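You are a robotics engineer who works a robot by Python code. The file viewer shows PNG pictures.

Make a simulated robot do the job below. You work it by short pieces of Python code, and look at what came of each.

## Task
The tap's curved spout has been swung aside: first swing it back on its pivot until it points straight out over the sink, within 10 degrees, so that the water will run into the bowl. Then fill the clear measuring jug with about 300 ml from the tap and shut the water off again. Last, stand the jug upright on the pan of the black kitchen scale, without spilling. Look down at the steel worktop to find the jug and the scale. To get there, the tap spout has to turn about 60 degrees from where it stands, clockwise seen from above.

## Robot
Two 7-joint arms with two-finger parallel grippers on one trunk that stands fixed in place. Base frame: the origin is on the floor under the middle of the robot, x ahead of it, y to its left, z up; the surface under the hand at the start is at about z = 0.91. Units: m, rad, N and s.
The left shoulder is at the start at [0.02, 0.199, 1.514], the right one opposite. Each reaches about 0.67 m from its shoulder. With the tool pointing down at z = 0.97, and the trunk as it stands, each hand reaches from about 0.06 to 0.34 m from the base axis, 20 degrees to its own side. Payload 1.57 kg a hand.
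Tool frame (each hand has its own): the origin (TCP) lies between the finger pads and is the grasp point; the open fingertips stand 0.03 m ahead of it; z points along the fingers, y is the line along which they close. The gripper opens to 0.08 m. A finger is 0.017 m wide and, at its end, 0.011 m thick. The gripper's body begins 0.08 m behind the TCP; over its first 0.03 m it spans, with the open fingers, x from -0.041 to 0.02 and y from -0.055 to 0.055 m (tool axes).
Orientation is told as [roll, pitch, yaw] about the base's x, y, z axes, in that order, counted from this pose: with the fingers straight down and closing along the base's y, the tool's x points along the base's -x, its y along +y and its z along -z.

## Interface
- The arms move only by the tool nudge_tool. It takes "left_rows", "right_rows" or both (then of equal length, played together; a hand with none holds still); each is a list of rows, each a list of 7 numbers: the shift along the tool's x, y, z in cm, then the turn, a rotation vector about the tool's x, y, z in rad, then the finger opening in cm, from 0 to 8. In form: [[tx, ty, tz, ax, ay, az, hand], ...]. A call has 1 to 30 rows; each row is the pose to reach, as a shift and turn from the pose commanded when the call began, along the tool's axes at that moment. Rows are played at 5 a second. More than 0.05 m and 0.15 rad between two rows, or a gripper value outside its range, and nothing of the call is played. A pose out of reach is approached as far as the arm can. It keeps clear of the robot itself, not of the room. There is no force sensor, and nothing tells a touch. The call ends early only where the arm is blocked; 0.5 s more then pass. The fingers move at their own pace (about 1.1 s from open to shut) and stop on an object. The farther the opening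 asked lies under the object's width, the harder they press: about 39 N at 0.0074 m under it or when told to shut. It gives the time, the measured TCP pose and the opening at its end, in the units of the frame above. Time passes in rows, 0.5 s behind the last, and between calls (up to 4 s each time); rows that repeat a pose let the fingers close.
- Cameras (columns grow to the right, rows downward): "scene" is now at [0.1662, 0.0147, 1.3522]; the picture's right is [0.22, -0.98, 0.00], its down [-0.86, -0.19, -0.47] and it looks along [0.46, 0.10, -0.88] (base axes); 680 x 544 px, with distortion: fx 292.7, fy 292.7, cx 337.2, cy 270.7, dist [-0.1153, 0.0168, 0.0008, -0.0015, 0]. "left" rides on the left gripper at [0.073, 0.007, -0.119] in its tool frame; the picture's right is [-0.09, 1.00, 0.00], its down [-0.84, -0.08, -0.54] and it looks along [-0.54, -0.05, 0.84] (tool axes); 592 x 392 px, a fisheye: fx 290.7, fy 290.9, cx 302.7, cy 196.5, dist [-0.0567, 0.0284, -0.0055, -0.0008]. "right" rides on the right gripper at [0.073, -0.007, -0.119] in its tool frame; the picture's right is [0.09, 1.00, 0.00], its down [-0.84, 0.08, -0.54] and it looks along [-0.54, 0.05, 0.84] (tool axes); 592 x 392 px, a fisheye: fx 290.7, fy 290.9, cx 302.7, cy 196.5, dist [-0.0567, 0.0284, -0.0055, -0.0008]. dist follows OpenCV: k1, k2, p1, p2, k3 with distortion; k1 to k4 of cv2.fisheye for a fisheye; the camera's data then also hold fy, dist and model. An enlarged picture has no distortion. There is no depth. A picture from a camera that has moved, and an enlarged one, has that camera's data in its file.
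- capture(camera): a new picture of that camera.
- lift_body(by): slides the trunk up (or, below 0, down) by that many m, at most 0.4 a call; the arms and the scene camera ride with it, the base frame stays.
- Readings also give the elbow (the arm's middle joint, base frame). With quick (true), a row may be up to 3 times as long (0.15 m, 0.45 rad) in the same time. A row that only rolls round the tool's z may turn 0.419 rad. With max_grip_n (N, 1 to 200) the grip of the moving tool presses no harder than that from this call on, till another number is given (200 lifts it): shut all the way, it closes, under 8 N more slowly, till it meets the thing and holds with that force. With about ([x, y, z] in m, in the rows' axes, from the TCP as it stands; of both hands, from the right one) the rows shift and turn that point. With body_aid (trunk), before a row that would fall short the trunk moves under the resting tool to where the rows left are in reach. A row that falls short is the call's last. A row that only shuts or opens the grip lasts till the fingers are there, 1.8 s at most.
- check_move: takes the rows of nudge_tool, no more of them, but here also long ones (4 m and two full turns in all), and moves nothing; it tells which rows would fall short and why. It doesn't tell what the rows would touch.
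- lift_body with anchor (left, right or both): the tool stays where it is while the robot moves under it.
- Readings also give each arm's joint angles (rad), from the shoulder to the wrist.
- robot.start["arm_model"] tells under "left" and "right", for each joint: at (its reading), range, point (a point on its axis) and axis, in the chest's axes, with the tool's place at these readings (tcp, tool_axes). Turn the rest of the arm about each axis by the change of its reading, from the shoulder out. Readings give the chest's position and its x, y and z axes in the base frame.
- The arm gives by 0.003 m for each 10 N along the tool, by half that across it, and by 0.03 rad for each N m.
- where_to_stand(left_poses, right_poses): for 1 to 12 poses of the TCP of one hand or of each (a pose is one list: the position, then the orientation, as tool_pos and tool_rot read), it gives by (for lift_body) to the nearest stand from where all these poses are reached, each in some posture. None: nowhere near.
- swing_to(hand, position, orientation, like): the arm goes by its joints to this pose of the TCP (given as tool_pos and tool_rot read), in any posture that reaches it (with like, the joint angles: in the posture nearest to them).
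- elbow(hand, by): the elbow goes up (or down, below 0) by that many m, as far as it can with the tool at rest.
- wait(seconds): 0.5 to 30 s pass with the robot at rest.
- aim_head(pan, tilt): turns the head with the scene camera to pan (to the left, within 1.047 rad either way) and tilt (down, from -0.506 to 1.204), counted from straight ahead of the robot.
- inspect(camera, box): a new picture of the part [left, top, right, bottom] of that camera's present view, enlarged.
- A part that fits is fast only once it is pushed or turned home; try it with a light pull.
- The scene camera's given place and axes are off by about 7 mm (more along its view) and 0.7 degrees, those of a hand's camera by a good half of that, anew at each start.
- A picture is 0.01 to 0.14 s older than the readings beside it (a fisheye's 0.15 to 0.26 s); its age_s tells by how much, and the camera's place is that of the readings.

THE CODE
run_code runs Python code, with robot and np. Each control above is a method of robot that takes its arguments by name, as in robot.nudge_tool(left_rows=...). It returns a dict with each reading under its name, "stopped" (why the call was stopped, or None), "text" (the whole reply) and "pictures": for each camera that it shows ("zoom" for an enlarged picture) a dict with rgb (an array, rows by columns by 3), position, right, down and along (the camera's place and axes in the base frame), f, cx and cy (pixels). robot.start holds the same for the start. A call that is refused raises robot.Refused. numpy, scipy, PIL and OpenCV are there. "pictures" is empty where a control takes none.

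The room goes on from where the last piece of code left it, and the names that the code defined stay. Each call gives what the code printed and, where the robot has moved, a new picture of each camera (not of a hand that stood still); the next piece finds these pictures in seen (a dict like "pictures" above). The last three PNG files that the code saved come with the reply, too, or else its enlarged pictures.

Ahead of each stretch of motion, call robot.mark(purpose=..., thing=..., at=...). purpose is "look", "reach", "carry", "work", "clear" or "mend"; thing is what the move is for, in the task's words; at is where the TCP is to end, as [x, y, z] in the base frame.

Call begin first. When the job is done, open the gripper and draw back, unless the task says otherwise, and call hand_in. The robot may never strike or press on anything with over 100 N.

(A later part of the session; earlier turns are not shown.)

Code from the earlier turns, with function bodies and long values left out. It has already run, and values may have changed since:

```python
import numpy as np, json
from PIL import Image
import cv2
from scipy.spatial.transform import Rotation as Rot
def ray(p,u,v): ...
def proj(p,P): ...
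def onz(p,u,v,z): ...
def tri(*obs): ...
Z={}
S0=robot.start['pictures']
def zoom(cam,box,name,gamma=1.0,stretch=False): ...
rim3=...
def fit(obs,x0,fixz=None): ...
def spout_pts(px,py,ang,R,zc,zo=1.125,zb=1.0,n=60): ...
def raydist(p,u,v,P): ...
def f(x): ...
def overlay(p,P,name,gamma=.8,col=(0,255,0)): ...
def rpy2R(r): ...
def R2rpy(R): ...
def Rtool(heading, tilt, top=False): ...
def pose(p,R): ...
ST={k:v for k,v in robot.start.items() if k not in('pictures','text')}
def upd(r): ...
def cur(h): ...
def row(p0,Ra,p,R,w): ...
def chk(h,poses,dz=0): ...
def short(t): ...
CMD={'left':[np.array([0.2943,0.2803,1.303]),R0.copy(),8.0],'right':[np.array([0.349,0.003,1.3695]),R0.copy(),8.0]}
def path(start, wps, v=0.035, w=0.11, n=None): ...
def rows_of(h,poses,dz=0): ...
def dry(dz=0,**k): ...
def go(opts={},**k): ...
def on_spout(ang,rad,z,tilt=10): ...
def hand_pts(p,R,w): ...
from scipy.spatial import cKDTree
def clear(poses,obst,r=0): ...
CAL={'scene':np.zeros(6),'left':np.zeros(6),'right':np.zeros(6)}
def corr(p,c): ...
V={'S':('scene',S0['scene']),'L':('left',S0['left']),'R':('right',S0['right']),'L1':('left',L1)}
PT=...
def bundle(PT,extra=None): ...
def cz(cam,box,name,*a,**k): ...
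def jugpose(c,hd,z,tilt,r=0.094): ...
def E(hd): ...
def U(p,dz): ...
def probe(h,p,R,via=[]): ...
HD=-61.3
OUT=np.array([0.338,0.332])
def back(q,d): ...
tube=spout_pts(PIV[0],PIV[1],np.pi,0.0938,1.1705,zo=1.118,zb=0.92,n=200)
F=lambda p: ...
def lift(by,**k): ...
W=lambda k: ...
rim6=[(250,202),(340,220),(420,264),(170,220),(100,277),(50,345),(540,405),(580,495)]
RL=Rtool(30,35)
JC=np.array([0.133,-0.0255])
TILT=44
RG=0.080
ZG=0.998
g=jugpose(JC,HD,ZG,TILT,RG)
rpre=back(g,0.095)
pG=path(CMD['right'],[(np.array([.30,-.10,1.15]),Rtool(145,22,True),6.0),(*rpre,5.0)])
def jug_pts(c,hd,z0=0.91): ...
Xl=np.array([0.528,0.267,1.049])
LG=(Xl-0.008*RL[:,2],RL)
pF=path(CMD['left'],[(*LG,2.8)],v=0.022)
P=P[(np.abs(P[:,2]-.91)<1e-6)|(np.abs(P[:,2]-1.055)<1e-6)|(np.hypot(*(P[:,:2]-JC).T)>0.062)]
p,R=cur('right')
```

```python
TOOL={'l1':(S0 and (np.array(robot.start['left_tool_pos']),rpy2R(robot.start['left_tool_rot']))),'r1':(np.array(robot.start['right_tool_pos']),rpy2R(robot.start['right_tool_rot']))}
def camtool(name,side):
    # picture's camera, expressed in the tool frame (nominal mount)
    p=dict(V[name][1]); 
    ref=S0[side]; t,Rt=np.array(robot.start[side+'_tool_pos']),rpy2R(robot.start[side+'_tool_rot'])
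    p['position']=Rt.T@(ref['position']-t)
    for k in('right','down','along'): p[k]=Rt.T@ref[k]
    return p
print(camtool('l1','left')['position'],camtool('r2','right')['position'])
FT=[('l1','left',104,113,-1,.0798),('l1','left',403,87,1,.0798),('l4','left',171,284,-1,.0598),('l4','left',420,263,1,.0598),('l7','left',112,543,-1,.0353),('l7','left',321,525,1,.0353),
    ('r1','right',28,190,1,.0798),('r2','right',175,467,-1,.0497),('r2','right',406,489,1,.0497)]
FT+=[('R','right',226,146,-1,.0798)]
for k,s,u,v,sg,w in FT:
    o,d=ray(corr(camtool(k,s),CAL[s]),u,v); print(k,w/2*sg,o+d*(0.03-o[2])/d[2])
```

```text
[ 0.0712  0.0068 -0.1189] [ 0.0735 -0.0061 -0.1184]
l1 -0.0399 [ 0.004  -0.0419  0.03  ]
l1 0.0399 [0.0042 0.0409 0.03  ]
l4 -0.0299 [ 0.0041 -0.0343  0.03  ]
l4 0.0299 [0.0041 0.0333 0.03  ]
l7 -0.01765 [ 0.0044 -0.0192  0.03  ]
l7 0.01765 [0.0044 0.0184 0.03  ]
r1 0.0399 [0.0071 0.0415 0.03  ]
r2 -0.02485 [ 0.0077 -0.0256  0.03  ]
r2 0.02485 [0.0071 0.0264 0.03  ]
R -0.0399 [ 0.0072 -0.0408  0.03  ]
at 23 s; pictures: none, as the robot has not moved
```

```python
rimr=[(78,0),(88,50),(115,100),(160,150),(220,190),(280,209),(340,216),(400,210),(450,192),(500,155),(535,105),(549,50),(547,0)]
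botr=[(178,360),(195,397),(230,426),(280,439),(330,428),(365,403),(386,365)]
print('rim',fit([(W('j3'),rim3),(W('s6'),rim6),(W('r2'),rimr)],[.135,-.025,.06,1.06]))
print('rim r only',[fit([(W('r2'),rimr)],[.135,-.025,.06,1.06],z)[0] for z in(1.05,1.055,1.06)])
print('bot',[fit([(W('r2'),botr)],[.135,-.025,.045,.92],z)[0] for z in(.905,.91,.915)])
hb=tri((W('r2'),272,505),(W('j4'),205,200),(W('s5'),105,145)); print('handle bottom',hb)
print('root',tri((W('r2'),343,240),(W('j4'),135,231),(W('s5'),206,215)),tri((W('r2'),256,235),(W('j4'),213,428),(W('s5'),343,441)))
print('corner',tri((W('r2'),327,405),(W('j4'),375,133),(W('s5'),405,120)),tri((W('r2'),245,398),(W('j4'),455,325),(W('s5'),530,330)))
```

```text
rim (array([ 0.1313, -0.0254,  0.0587,  1.0574]), array([ 0.0004,  0.001 ,  0.0002,  0.0008,  0.0008,  0.0005,  0.0006,
        0.0006,  0.0003,  0.0001, -0.0007,  0.0008, -0.0011,  0.0006,
       -0.0004, -0.0003,  0.001 , -0.0001,  0.0001, -0.0007, -0.0014,
        0.0008, -0.0002, -0.0011, -0.0011, -0.0003, -0.0002,  0.0002,
        0.0005,  0.0005, -0.0001, -0.0006, -0.0009, -0.0004]))
rim r only [array([ 0.127 , -0.017 ,  0.0616,  1.06  ]), array([ 0.13  , -0.0228,  0.0594,  1.06  ]), array([ 0.133 , -0.0285,  0.0572,  1.06  ])]
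bot [array([ 0.1275, -0.0244,  0.0505,  0.92  ]), array([ 0.129 , -0.0271,  0.0497,  0.92  ]), array([ 0.1304, -0.0298,  0.0488,  0.92  ])]
handle bottom (array([ 0.175 , -0.1075,  0.9457]), [0.0006, 0.0008, 0.0009])
root (array([ 0.1672, -0.0682,  1.0445]), [0.0011, 0.001, 0.0011]) (array([ 0.1485, -0.0799,  1.045 ]), [0.0008, 0.0003, 0.0008])
corner (array([ 0.1854, -0.1029,  1.0334]), [0.0007, 0.0009, 0.0004]) (array([ 0.1653, -0.1134,  1.0333]), [0.0009, 0.0009, 0.0016])
at 23 s; pictures: none, as the robot has not moved
```

```python
JC=np.array([0.1308,-0.0258]); HD=-61.4; RG=0.077; ZG=0.9976
g=jugpose(JC,HD,ZG,TILT,RG)
pH=path(CMD['right'],[(*g,4.2)],v=0.022)+[(*g,0.0)]
print(len(pH),dry(right=pH))
robot.mark(purpose='reach',thing='measuring jug',at=F(g[0]))
go(opts=dict(max_grip_n=200),right=pH)
```

```text
7 every row is in reach
right t 25.3 pos [ 0.1663 -0.094   0.9963] err mm [-1.3593 -0.5953 -1.3   ] rot err [0.0018 0.001  0.0006] w 0.0215 elbow [0.121, -0.3896, 1.2392] q [0.771, 1.03, -1.48, 2.011, -1.401, 0.923, -1.401]
stopped: None | chest [0.0002, 0.0, 1.3406]
at 25 s; pictures: scene, right
```

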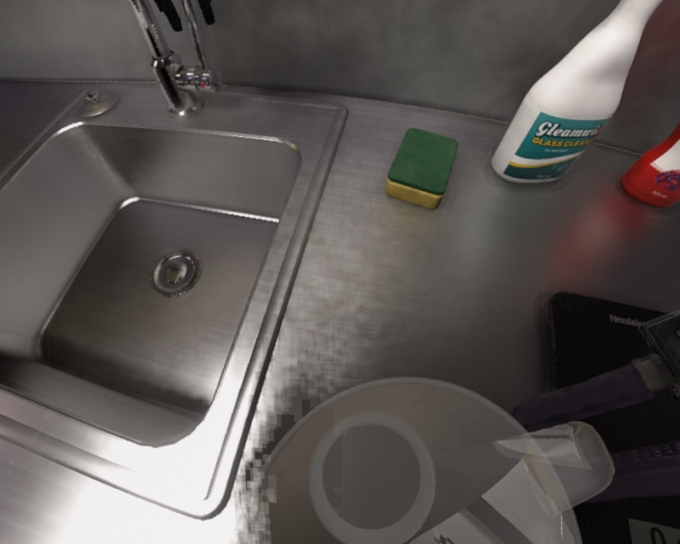

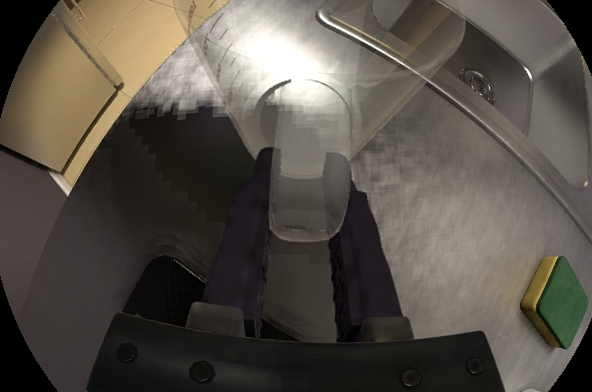

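```python
for c,k in(('scene','S4'),('right','R4')): V[k]=(c,seen[c])
a=cz('right',[190,0,410,170],'r4',0.9,True)
b=cz('right',[195,20,295,120],'r5',0.9,True)
GRASP=cur('right')
HT=-108; JT=OUT+E(HT)*0.012
tp=jugpose(JT,HT,ZG+.03,TILT,RG)
pI=path(CMD['right'],[(*jugpose(JC+[.008,.004],HD,ZG+.028,TILT,RG),0),(*jugpose([.235,.07],-73,ZG+.034,TILT,RG),0),(*jugpose([.295,.21],-93,ZG+.032,TILT,RG),0),(*tp,0)],v=0.03,w=0.09)
print(len(pI),dry(right=pI))
def jug_of(p,R):
    e=-R[:2,2]/np.linalg.norm(R[:2,2]); return jug_pts(p[:2]-e*RG,np.degrees(np.arctan2(e[1],e[0])),0.91+p[2]-ZG)
TL=cKDTree(hand_pts(*CMD['left'])); TT=cKDTree(tube)
print('jug-left',np.array([TL.query(jug_of(p,R))[0].min() for p,R,w in pI]))
print('jug-spout',np.array([TT.query(jug_of(p,R))[0].min()-.013 for p,R,w in pI]))
print('hand-spout',clear(pI,tube,.013))
```

```text
17 every row is in reach
jug-left [0.2675 0.2609 0.2496 0.2224 0.1847 0.1469 0.1182 0.0951 0.0694 0.0487
 0.0374 0.0244 0.0223 0.0304 0.0422 0.0505 0.0536]
jug-spout [0.3447 0.3396 0.33   0.3052 0.2701 0.2329 0.2008 0.1695 0.1374 0.1055
 0.0749 0.0472 0.0252 0.0206 0.0317 0.0415 0.045 ]
hand-spout [0.4259 0.4233 0.4162 0.3966 0.3692 0.3386 0.3114 0.2845 0.2566 0.2288
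 0.2021 0.1772 0.15   0.123  0.1027 0.0902 0.086 ]
at 25 s; pictures: scene, r4.png, r5.png
```

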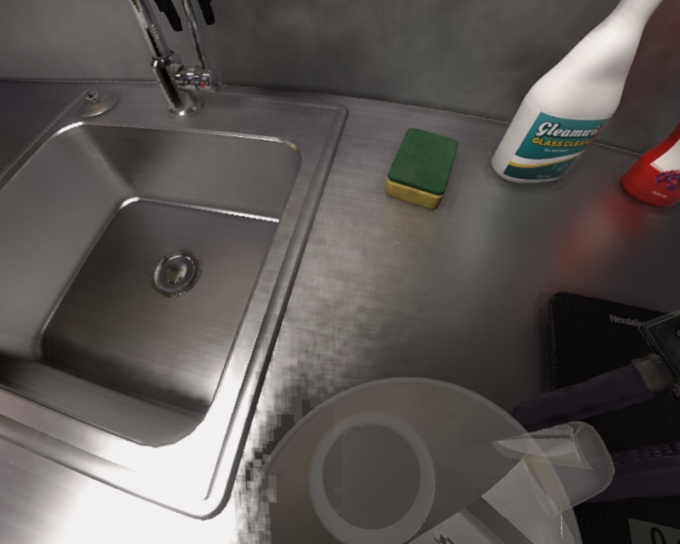

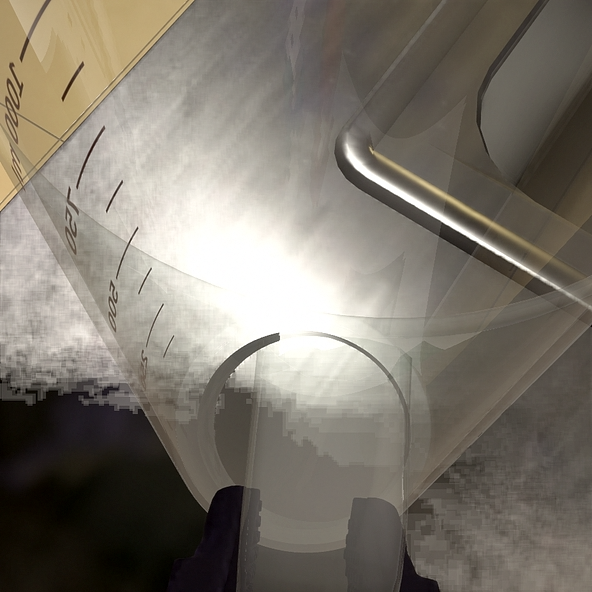

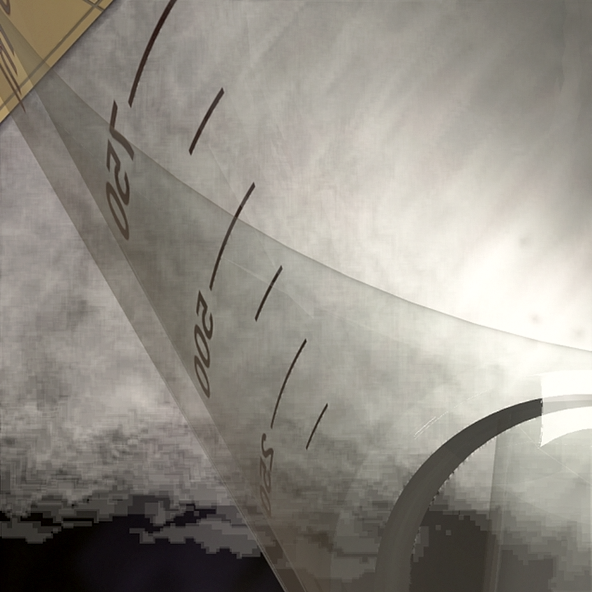

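```python
tp=jugpose(JT,HT,ZG+.025,TILT,RG)
pI=path(CMD['right'],[(*jugpose(JC+[.008,.004],HD,ZG+.028,TILT,RG),0),(*jugpose([.228,.075],-73,ZG+.033,TILT,RG),0),(*jugpose([.283,.215],-93,ZG+.026,TILT,RG),0),(*tp,0)],v=0.027,w=0.09)
t=dry(right=pI); print(len(pI),t)
print('jug-left',min([TL.query(jug_of(p,R))[0].min() for p,R,w in pI]),'jug-spout',min([TT.query(jug_of(p,R))[0].min()-.013 for p,R,w in pI]))
if 'every row' in t:
    robot.mark(purpose='carry',thing='measuring jug',at=F(tp[0]))
    go(right=pI)
```

```text
19 every row is in reach
jug-left 0.03338475407942067 jug-spout 0.025973726773870692
right t 30.1 pos [0.3101 0.2473 1.0205] err mm [-0.3975 -0.056  -2.1   ] rot err [-0.003   0.0002  0.0003] w 0.0215 elbow [0.2049, -0.1014, 1.2214] q [1.011, -0.312, -1.627, 1.025, -2.255, 0.651, 0.23]
stopped: None | chest [0.0001, 0.0, 1.3402]
at 30 s; pictures: scene, right
```

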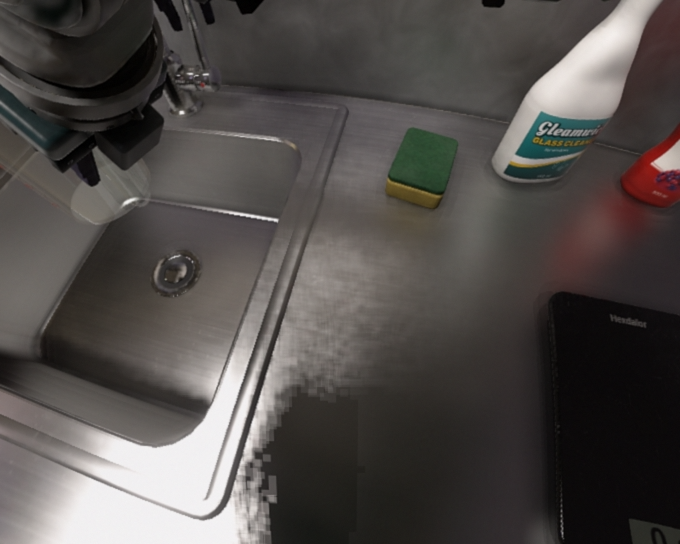

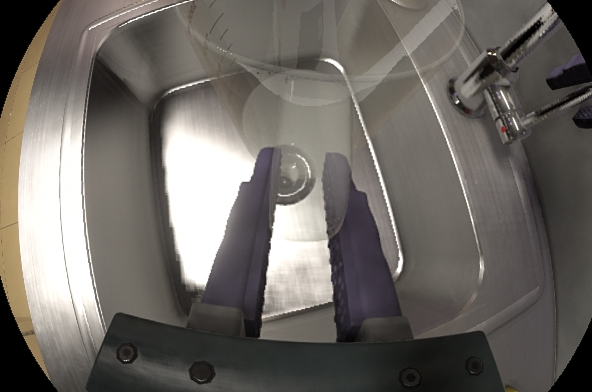

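```python
for c,k in(('scene','S5'),('right','R5')): V[k]=(c,seen[c])
a=cz('right',[190,0,410,170],'r6',0.9,True)
b=cz('right',[195,20,295,120],'r7',0.9,True)
c=cz('scene',[0,110,170,240],'s7',0.9,True)
```

```text
at 30 s; pictures: r6.png, r7.png, s7.png
```

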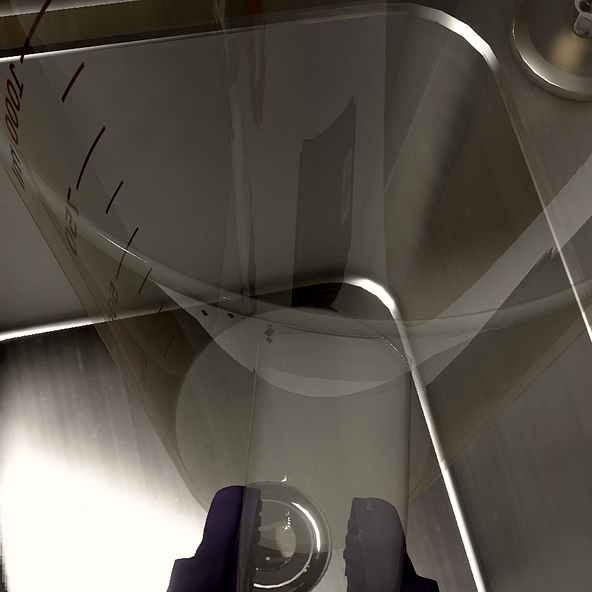

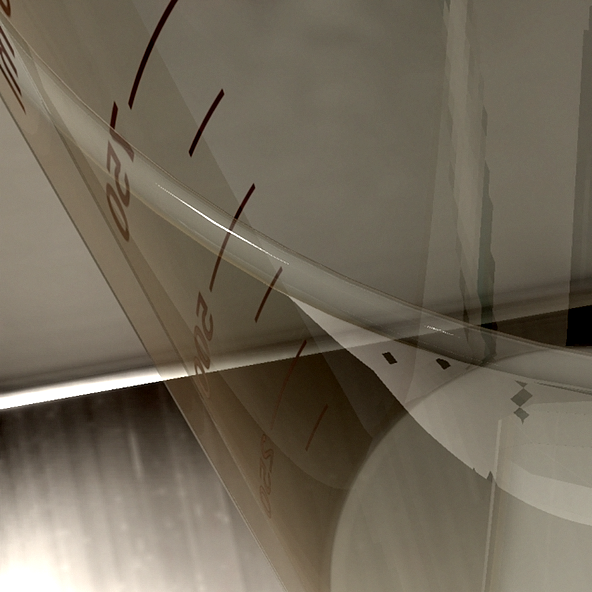

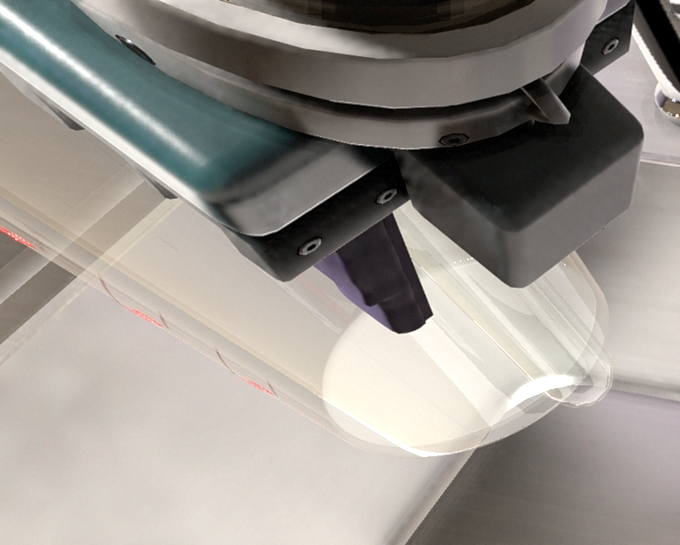

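```python
a=cz('right',[440,10,592,160],'r8',0.8)
b=cz('left',[255,30,415,240],'l8',0.7)
print(tri((W('l8'),0,0),(W('l7'),215,522))[0] if 0 else '')
```

```text
at 30 s; pictures: r8.png, l8.png
```

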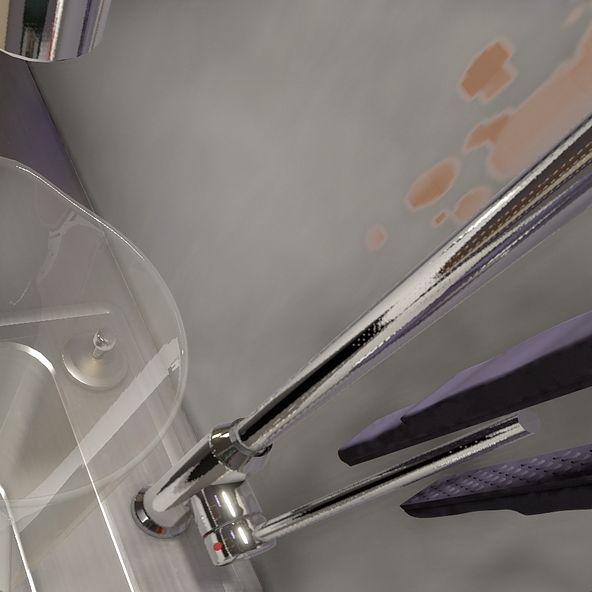

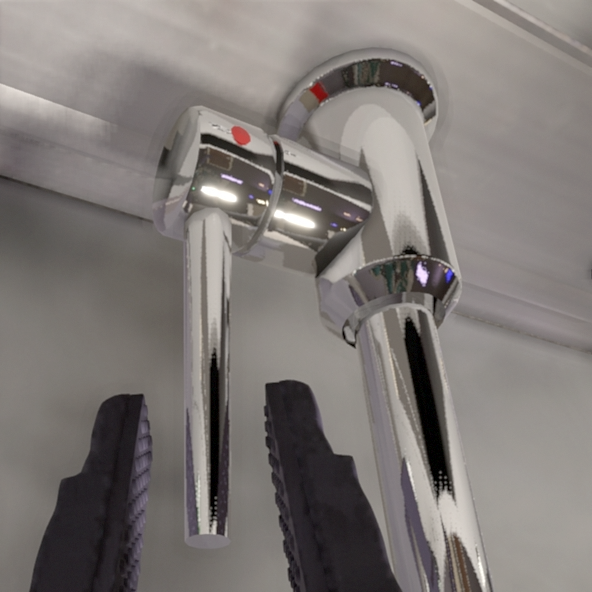

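```python
HUB=np.array([0.527,0.276,0.961])
def lev(ax,ay=0.):
    Q=Rot.from_rotvec(np.radians([ax,0,0])).as_matrix(); Q=Rot.from_rotvec(np.radians([0,-ay,0])).as_matrix()@Q
    return HUB+Q@(LG[0]-HUB),Q@LG[1]
print(dry(left=[(*lev(a),0) for a in(5,10,15,20)]),dry(left=[(*lev(0,a),0) for a in(5,10,15,20)]))
robot.mark(purpose='work',thing='tap lever',at=F(lev(3)[0]))
go(opts=dict(max_grip_n=10),left=[(*LG,0.0)])
if 0.005<ST['left_width']<0.016:
    go(left=[(*lev(1.5),0.0),(*lev(3),0.0)])
a=cz('right',[440,10,592,160],'r9',0.8)
b=cz('left',[255,30,415,240],'l9',0.7)
c=cz('right',[190,0,410,170],'r10',0.9,True)
```

```text
every row is in reach left hand would fall short: row 3, 4 (row 3: the arm would meet the other arm; short by 0.004 m and 0.035 rad; the last pose is in reach with the trunk moved by -0.05 m; with body_aid the robot looks for a place from which the rows are in reach)
left t 31.7 pos [0.5231 0.2633 1.0562] err mm [-0.9261 -1.4057  0.6468] rot err [ 0.0075  0.0018 -0.0014] w 0.0128 elbow [0.223, 0.3014, 1.2599] q [1.169, 0.55, -1.325, 1.157, 0.665, -1.222, 1.241]
stopped: None | chest [0.0002, 0.0, 1.3402]
left t 32.8 pos [0.5222 0.2634 1.0553] err mm [-1.8261  3.6274  0.4675] rot err [0.0095 0.002  0.0093] w 0.0115 elbow [0.2248, 0.2917, 1.2595] q [1.175, 0.513, -1.349, 1.136, 0.621, -1.257, 1.262]
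stopped: None | chest [-0.0008, 0.0022, 1.3388]
at 33 s; pictures: scene, left, r9.png, l9.png, r10.png
```

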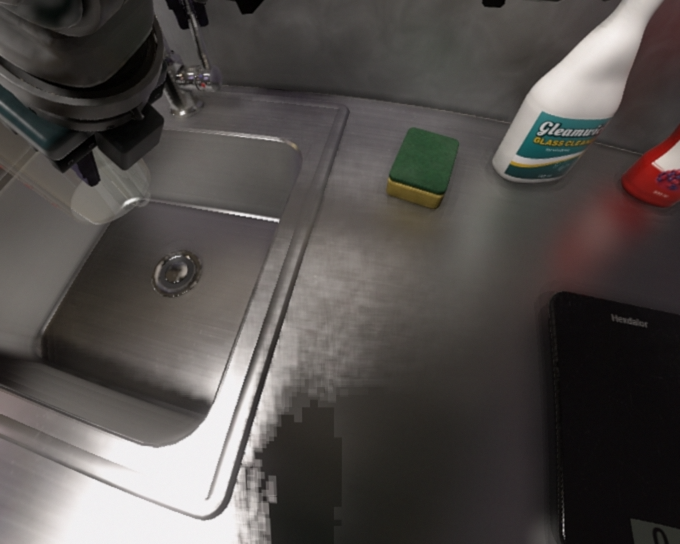

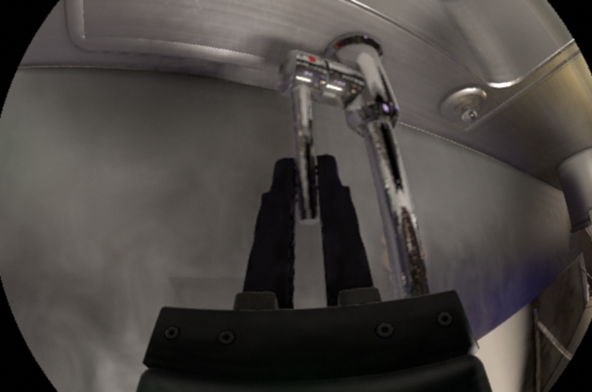

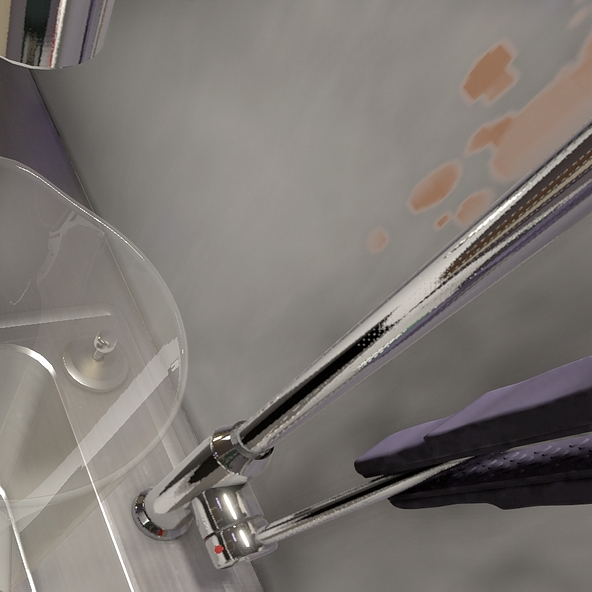

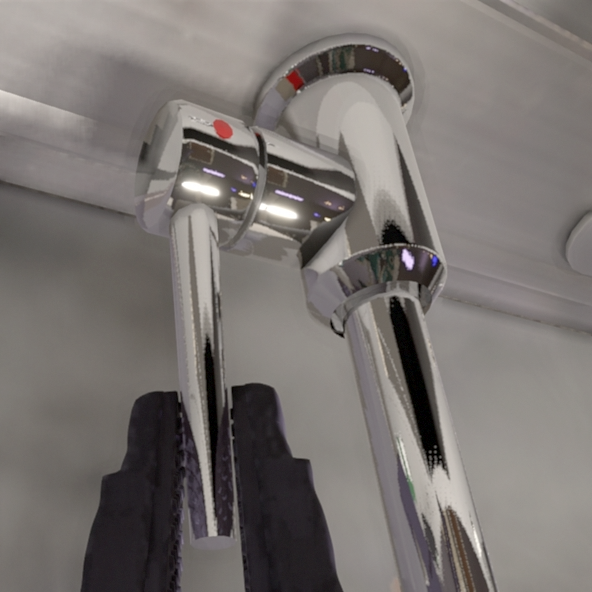

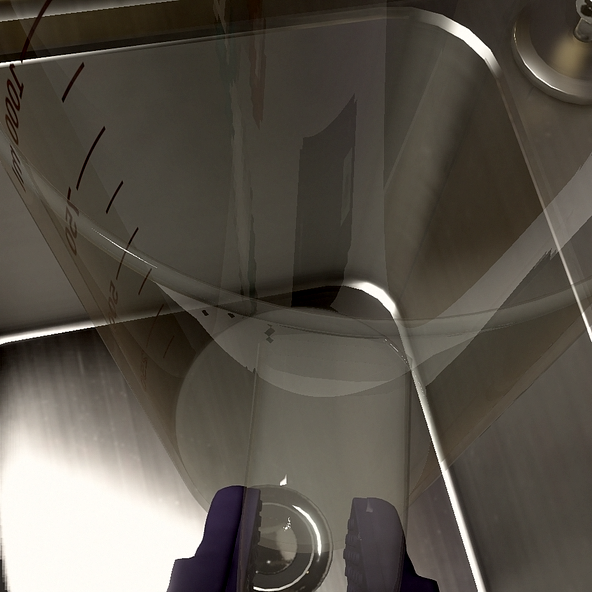

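```python
robot.mark(purpose='work',thing='tap lever',at=F(lev(0,4)[0]))
go(left=[(*lev(0.5,1),0.0),(*lev(0,2.5),0.0),(*lev(0,4),0.0)])
a=cz('right',[440,10,592,160],'r9',0.8)
b=cz('left',[255,30,415,240],'l9',0.7)
c=cz('right',[190,0,410,170],'r10',0.9,True)
```

```text
left t 33.9 pos [0.5183 0.2637 1.0552] err mm [ 0.8623 -1.0057  0.0846] rot err [ 0.0129  0.0053 -0.0023] w 0.0128 elbow [0.2126, 0.3122, 1.2575] q [1.129, 0.604, -1.328, 1.278, 0.579, -1.215, 1.339]
stopped: None | chest [-0.0004, 0.0003, 1.3382]
at 35 s; pictures: scene, left, r9.png, l9.png, r10.png
```

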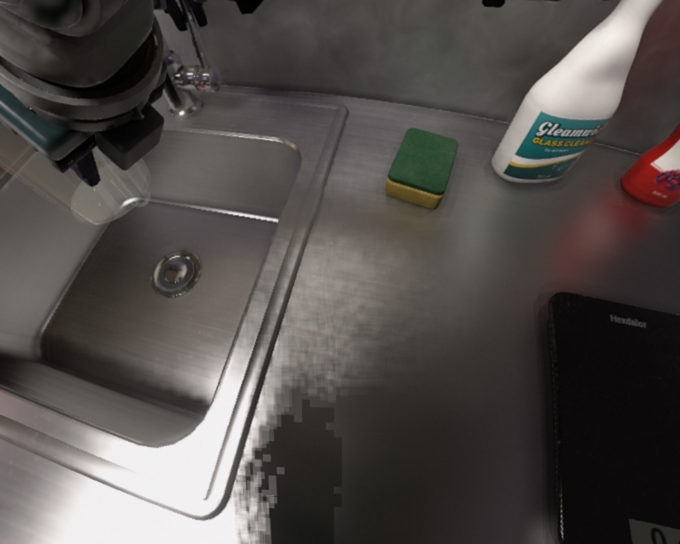

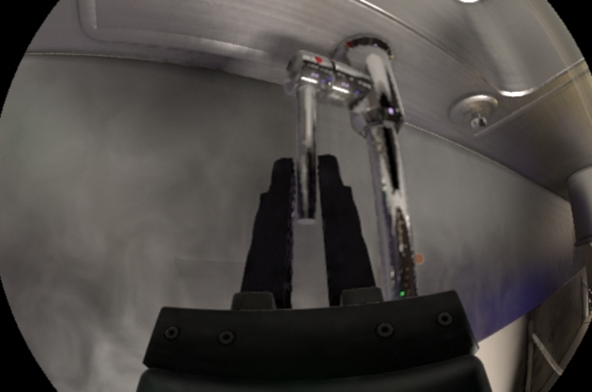

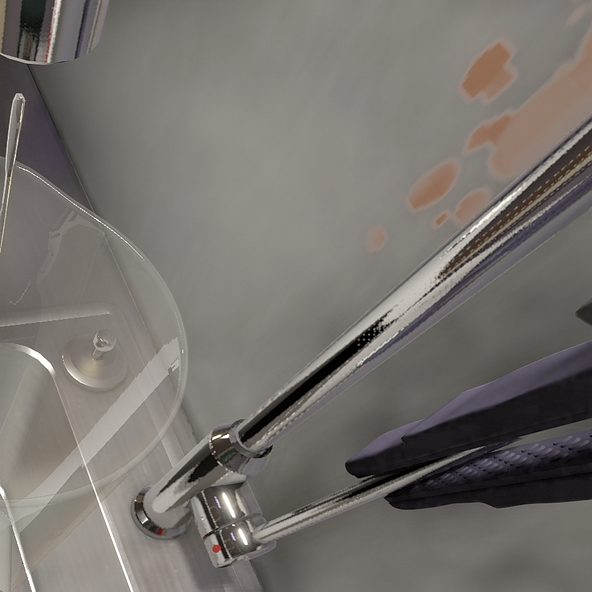

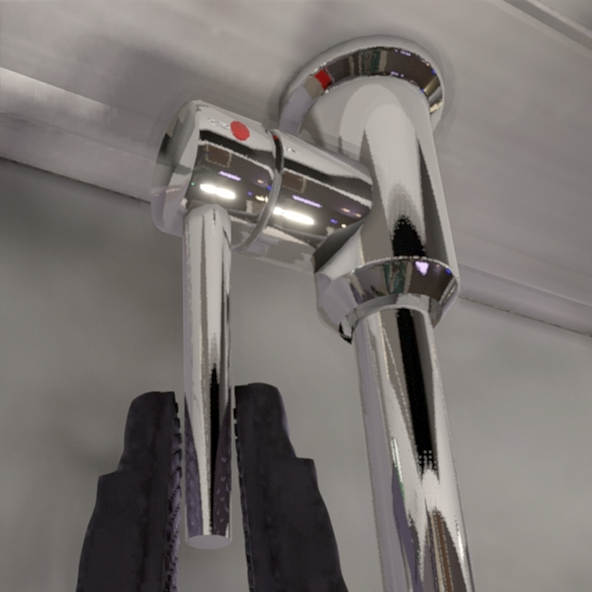

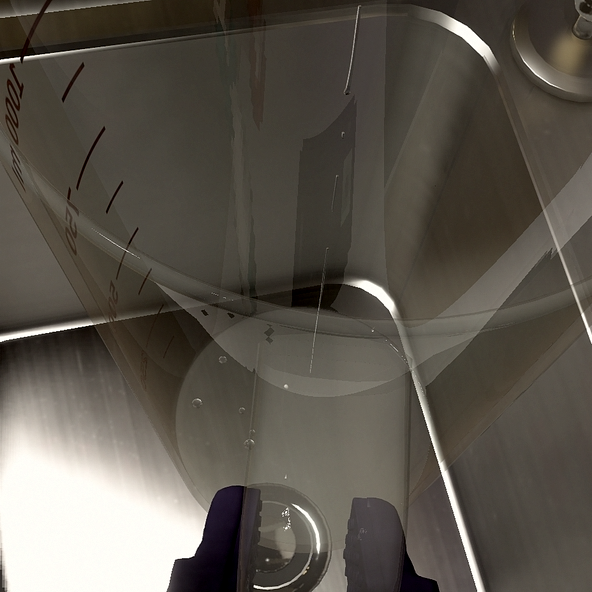

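```python
robot.mark(purpose='work',thing='tap lever',at=F(lev(0,9)[0]))
go(left=[(*lev(0,6.5),0.0),(*lev(0,9),0.0)])
a=cz('right',[190,0,410,170],'r11',0.9,True)
b=cz('right',[195,20,295,120],'r12',0.9,True)
c=cz('scene',[0,110,170,240],'s8',0.9,True)
```

```text
left t 35.6 pos [0.5089 0.2643 1.0538] err mm [-0.3714 -0.4057 -0.1239] rot err [ 0.0115  0.002  -0.0007] w 0.0131 elbow [0.2035, 0.3277, 1.2517] q [1.073, 0.67, -1.333, 1.415, 0.459, -1.199, 1.468]
stopped: None | chest [-0.0003, 0.0003, 1.3382]
at 36 s; pictures: scene, left, r11.png, r12.png, s8.png
```

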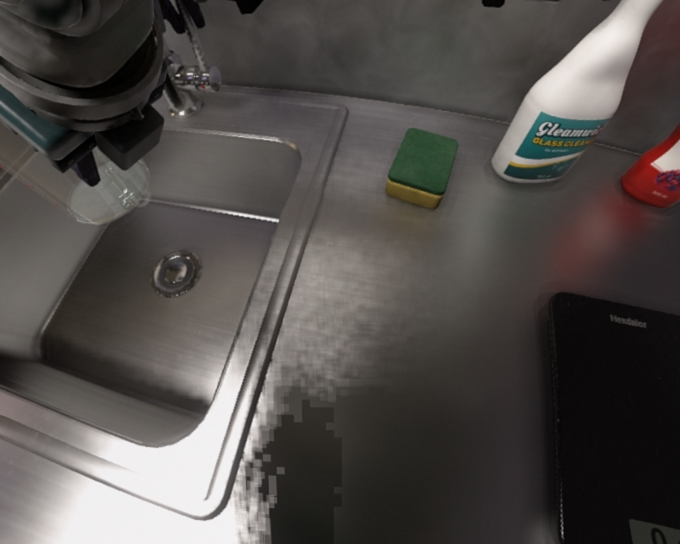

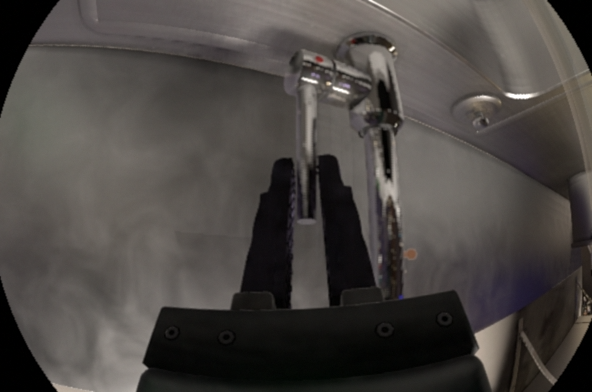

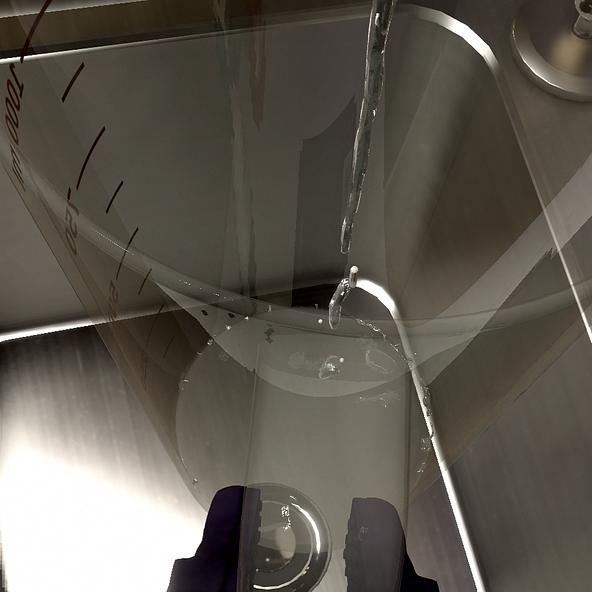

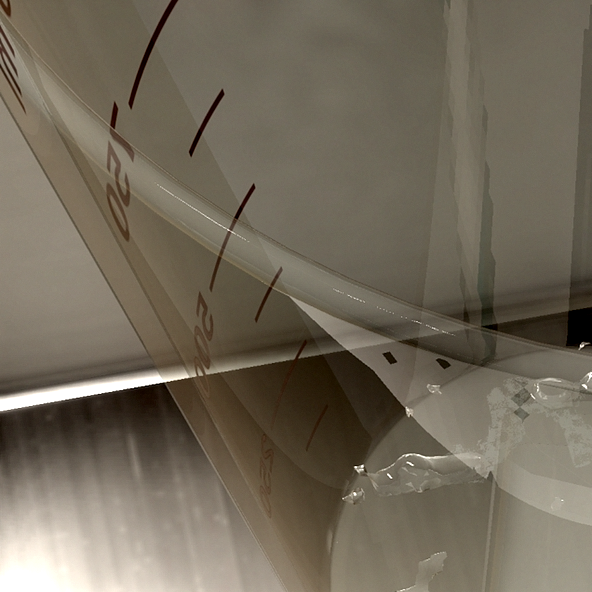

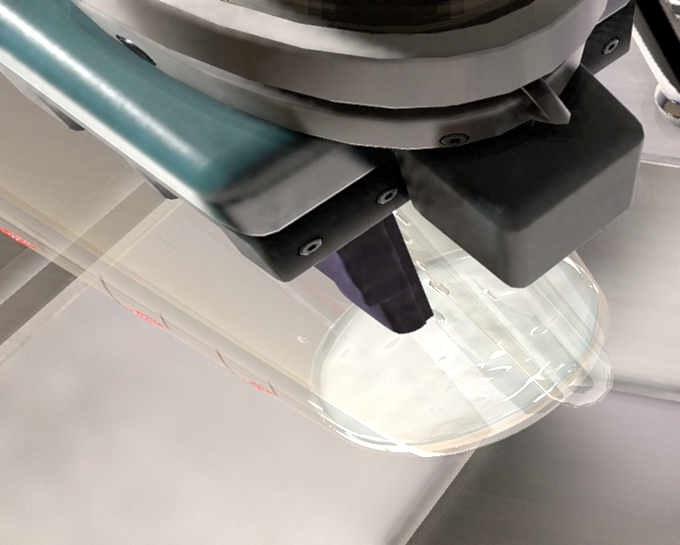

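```python
r=upd(robot.wait(seconds=2.0)); print(r['time_s'])
b=cz('right',[195,20,295,120],'r13',0.9,True)
c=cz('scene',[20,130,160,235],'s9',1.2,True)
a=cz('right',[190,0,410,170],'r14',0.9,True)
```

```text
42.5
at 43 s; pictures: scene, r13.png, s9.png, r14.png
```

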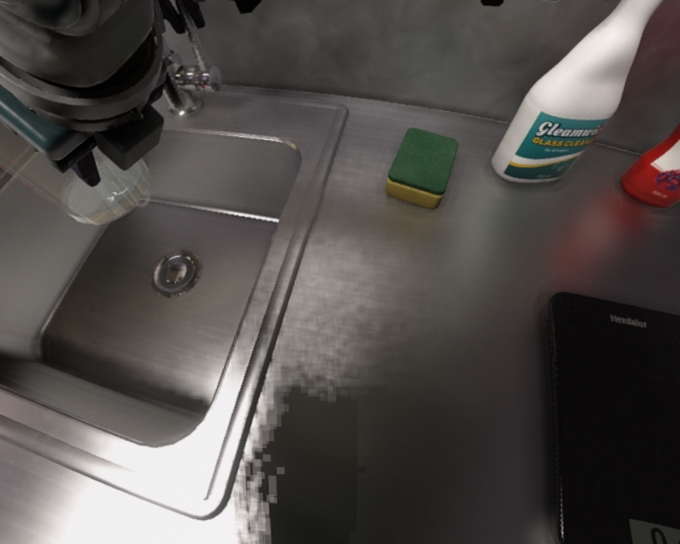

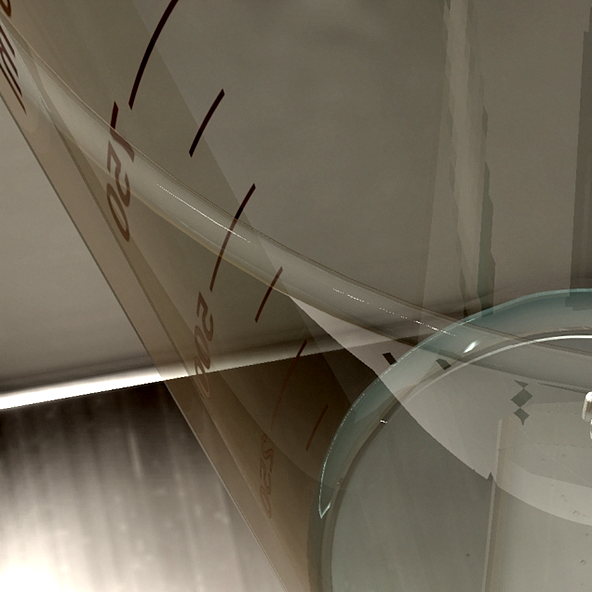

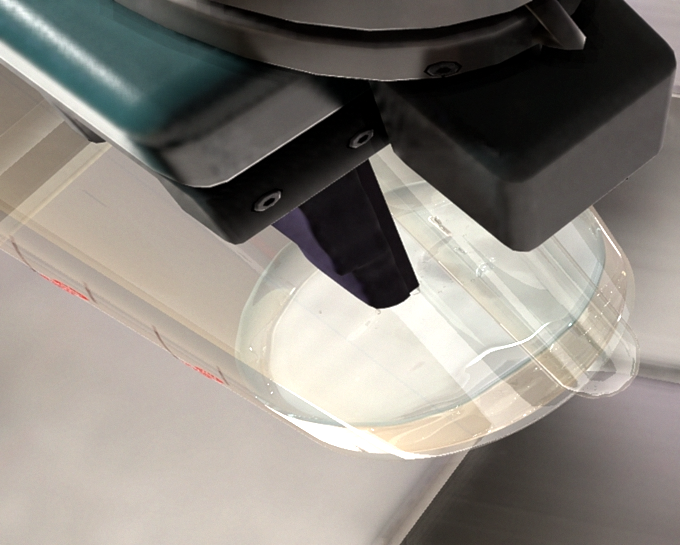

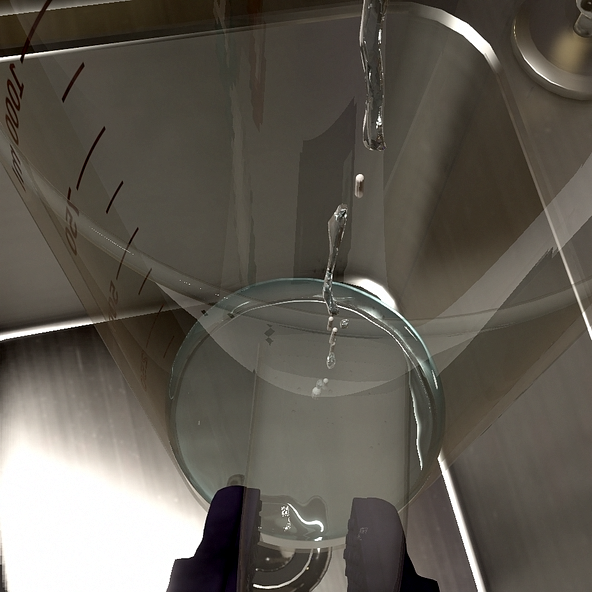

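```python
r=upd(robot.wait(seconds=0.5)); print(r['time_s'])
a=cz('right',[190,0,410,170],'r15',0.9,True)
c=cz('scene',[20,130,160,235],'s10',1.2,True)
b=cz('right',[195,20,295,120],'r16',0.9,True)
def circ(p,pts,z):
    Q=np.array([onz(p,u,v,z)[:2] for u,v in pts]); A=np.c_[2*Q,np.ones(len(Q))]; s=np.linalg.lstsq(A,(Q**2).sum(1),rcond=None)[0]
    return s[:2],np.sqrt(s[2]+s[:2]@s[:2])
p=W('r6'); zb=0.91+0.024
cb,rb_=circ(p,[(176,425),(182,385),(205,345),(250,318),(193,490),(415,490),(429,430)],zb+.003); print('floor',cb,rb_)
w14=[(167,410),(175,365),(205,315),(255,286),(305,277),(360,288),(410,325),(438,380),(444,420),(178,475),(205,512),(425,490),(300,549)]
for z in(.94,.95,.96): print('water r14',z,circ(W('r14'),w14,z))
w9=[(236,335),(250,288),(275,255),(420,182),(605,262),(590,305),(545,355),(470,400),(400,424),(340,427),(290,414),(250,380)]
for z in(.94,.95,.96): print('water s9',z,circ(W('s9'),w9,z))
for z in(.934,): print('floor s7',circ(W('s7'),[(322,380),(335,335),(365,310),(340,425),(385,447),(430,455),(500,440),(570,390),(607,330),(595,280)],z))
for n,uv in dict(m125=(327,405),m250=(305,340),m375=(282,267),m500=(254,184),m625=(222,89)).items():
    o,d=ray(W('r7'),*uv); zs=np.linspace(.93,1.08,1501); P=o+d*((zs-o[2])/d[2])[:,None]
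    e=np.hypot(*(P[:,:2]-cb).T)-(0.0497+0.009*(zs-zb)/0.147); print(n,zs[np.where(np.diff(np.sign(e)))[0]])
```

```text
47.9
floor [0.3329 0.3231] 0.048869011253562786
water r14 0.94 (array([0.335 , 0.3261]), np.float64(0.05378063511231626))
water r14 0.95 (array([0.3331, 0.3211]), np.float64(0.05115623683713818))
water r14 0.96 (array([0.3312, 0.3161]), np.float64(0.04853183856195631))
water s9 0.94 (array([0.3417, 0.3343]), np.float64(0.052556288326288225))
water s9 0.95 (array([0.3343, 0.3204]), np.float64(0.050298234456226436))
water s9 0.96 (array([0.3268, 0.3066]), np.float64(0.0480401805861701))
floor s7 (array([0.3362, 0.3232]), np.float64(0.05051368819374548))
m125 [0.9578 1.0654]
m250 [0.9741 1.0732]
m375 [0.9893]
m500 [1.0042]
m625 [1.0186]
at 49 s; pictures: scene, r15.png, s10.png, r16.png
```

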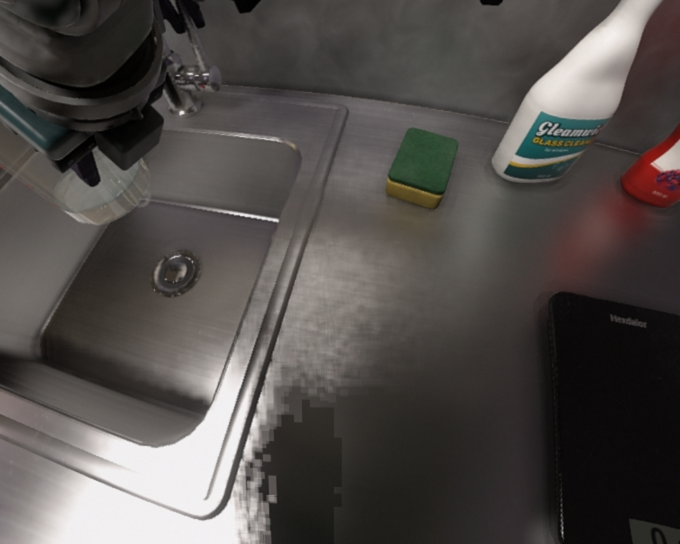

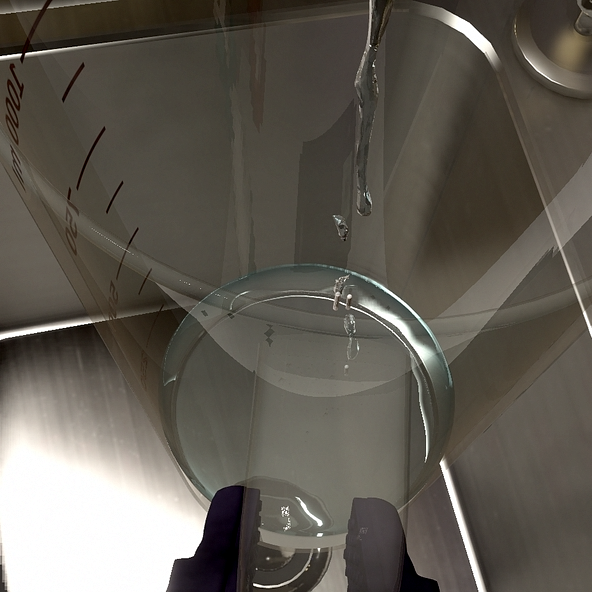

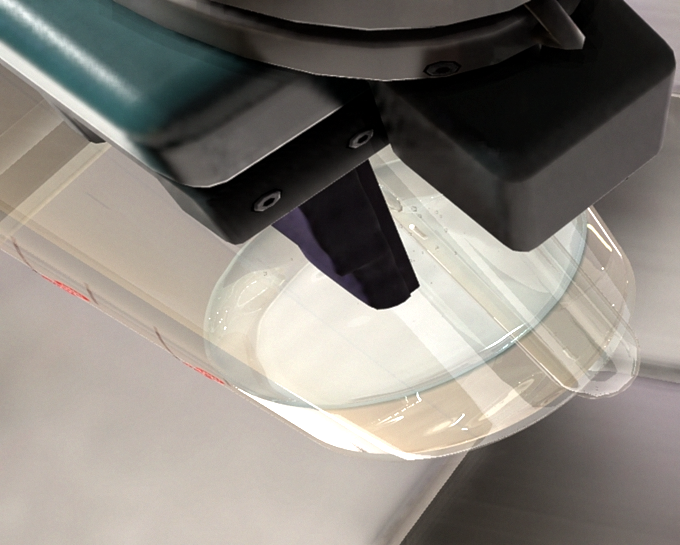

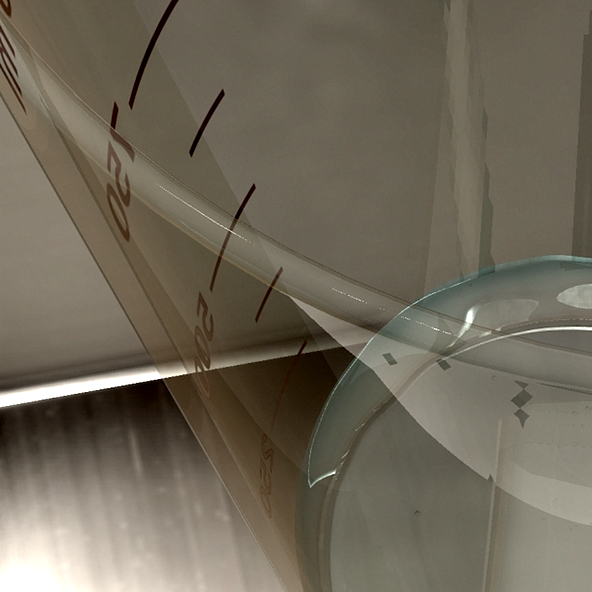

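```python
r=upd(robot.wait(seconds=0.5)); print(r['time_s'])
c=cz('scene',[20,130,160,235],'s11',1.2,True)
b=cz('right',[195,20,295,120],'r17',0.9,True)
a=cz('right',[190,0,410,170],'r18',0.9,True)
w15=[(160,400),(170,350),(200,303),(250,272),(305,263),(365,277),(420,322),(449,380),(454,415),(175,478),(205,510),(430,487),(300,548)]
for z in(.95,.96,.97): print('water r15',z,circ(W('r15'),w15,z))
w10=[(204,330),(218,282),(248,243),(587,235),(572,280),(530,333),(455,378),(385,402),(325,409),(265,398),(222,372)]
for z in(.95,.96,.97): print('water s10',z,circ(W('s10'),w10,z))
cs=np.array([0.3362,0.3232])
# scene view: predicted ellipses of the mark heights
im=(255*(Z['s11']['rgb']/255.)**1.5).astype(np.uint8).copy()
for z in(0.9578,0.9741,0.9893,1.0042):
    rr=0.0505+0.009*(z-.934)/.147
    for u,v in proj(W('s11'),[[cs[0]+rr*np.cos(t),cs[1]+rr*np.sin(t),z] for t in np.linspace(2.2,4.2,25)]): cv2.circle(im,(int(u),int(v)),1,(0,160,0),-1)
Image.fromarray(im).save('r18.png')
```

```text
53.2
water r15 0.95 (array([0.3338, 0.3239]), np.float64(0.05381706606091243))
water r15 0.96 (array([0.3319, 0.3188]), np.float64(0.051054689208618435))
water r15 0.97 (array([0.3299, 0.3136]), np.float64(0.04829231235632276))
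water s10 0.95 (array([0.3396, 0.3317]), np.float64(0.05199934440579718))
water s10 0.96 (array([0.3319, 0.3173]), np.float64(0.04966492011565763))
water s10 0.97 (array([0.3243, 0.303 ]), np.float64(0.047330495825517044))
at 54 s; pictures: scene, s11.png, r17.png, r18.png
```

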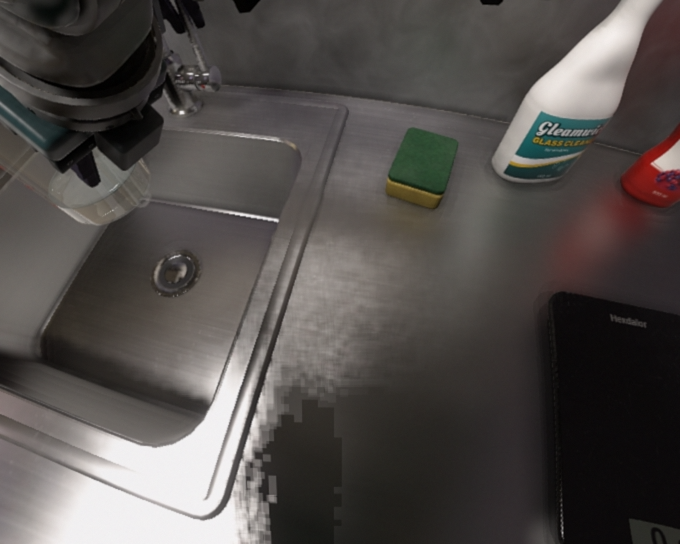

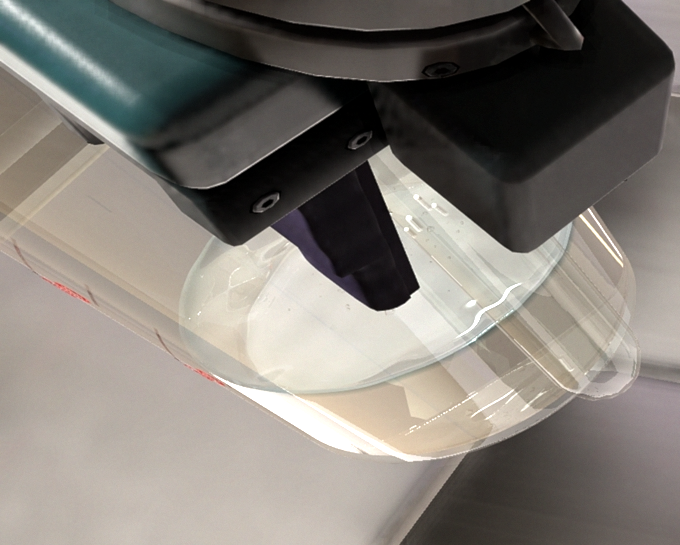

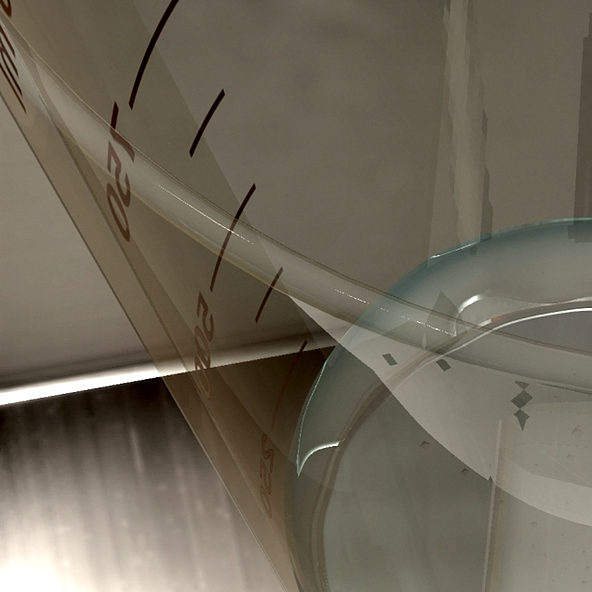

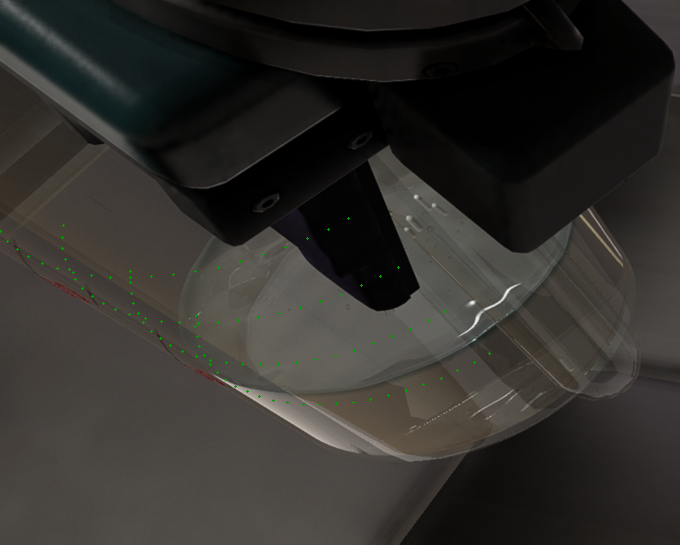

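```python
r=upd(robot.wait(seconds=0.5)); t=r['time_s']; print(t)
rem=61.75-t
if rem>=0.5: r=upd(robot.wait(seconds=round(rem,2))); print(r['time_s'])
robot.mark(purpose='work',thing='tap lever',at=F(lev(0,0)[0]))
go(left=[(*lev(0,6),0.0),(*lev(0,2),0.0),(*lev(0,-1),0.0)])
c=cz('scene',[20,130,160,235],'s12',1.2,True)
b=cz('right',[195,20,295,120],'r19',0.9,True)
a=cz('right',[440,10,592,160],'r20',0.8)
```

```text
58.8
61.8
left t 63.0 pos [0.5213 0.2657 1.0545] err mm [-4.3768  0.9943 -1.0907] rot err [0.0086 0.0126 0.0016] w 0.0117 elbow [0.2263, 0.2989, 1.2611] q [1.173, 0.529, -1.309, 1.114, 0.682, -1.236, 1.201]
stopped: None | chest [-0.0006, 0.0002, 1.3402]
at 64 s; pictures: scene, left, s12.png, r19.png, r20.png
```

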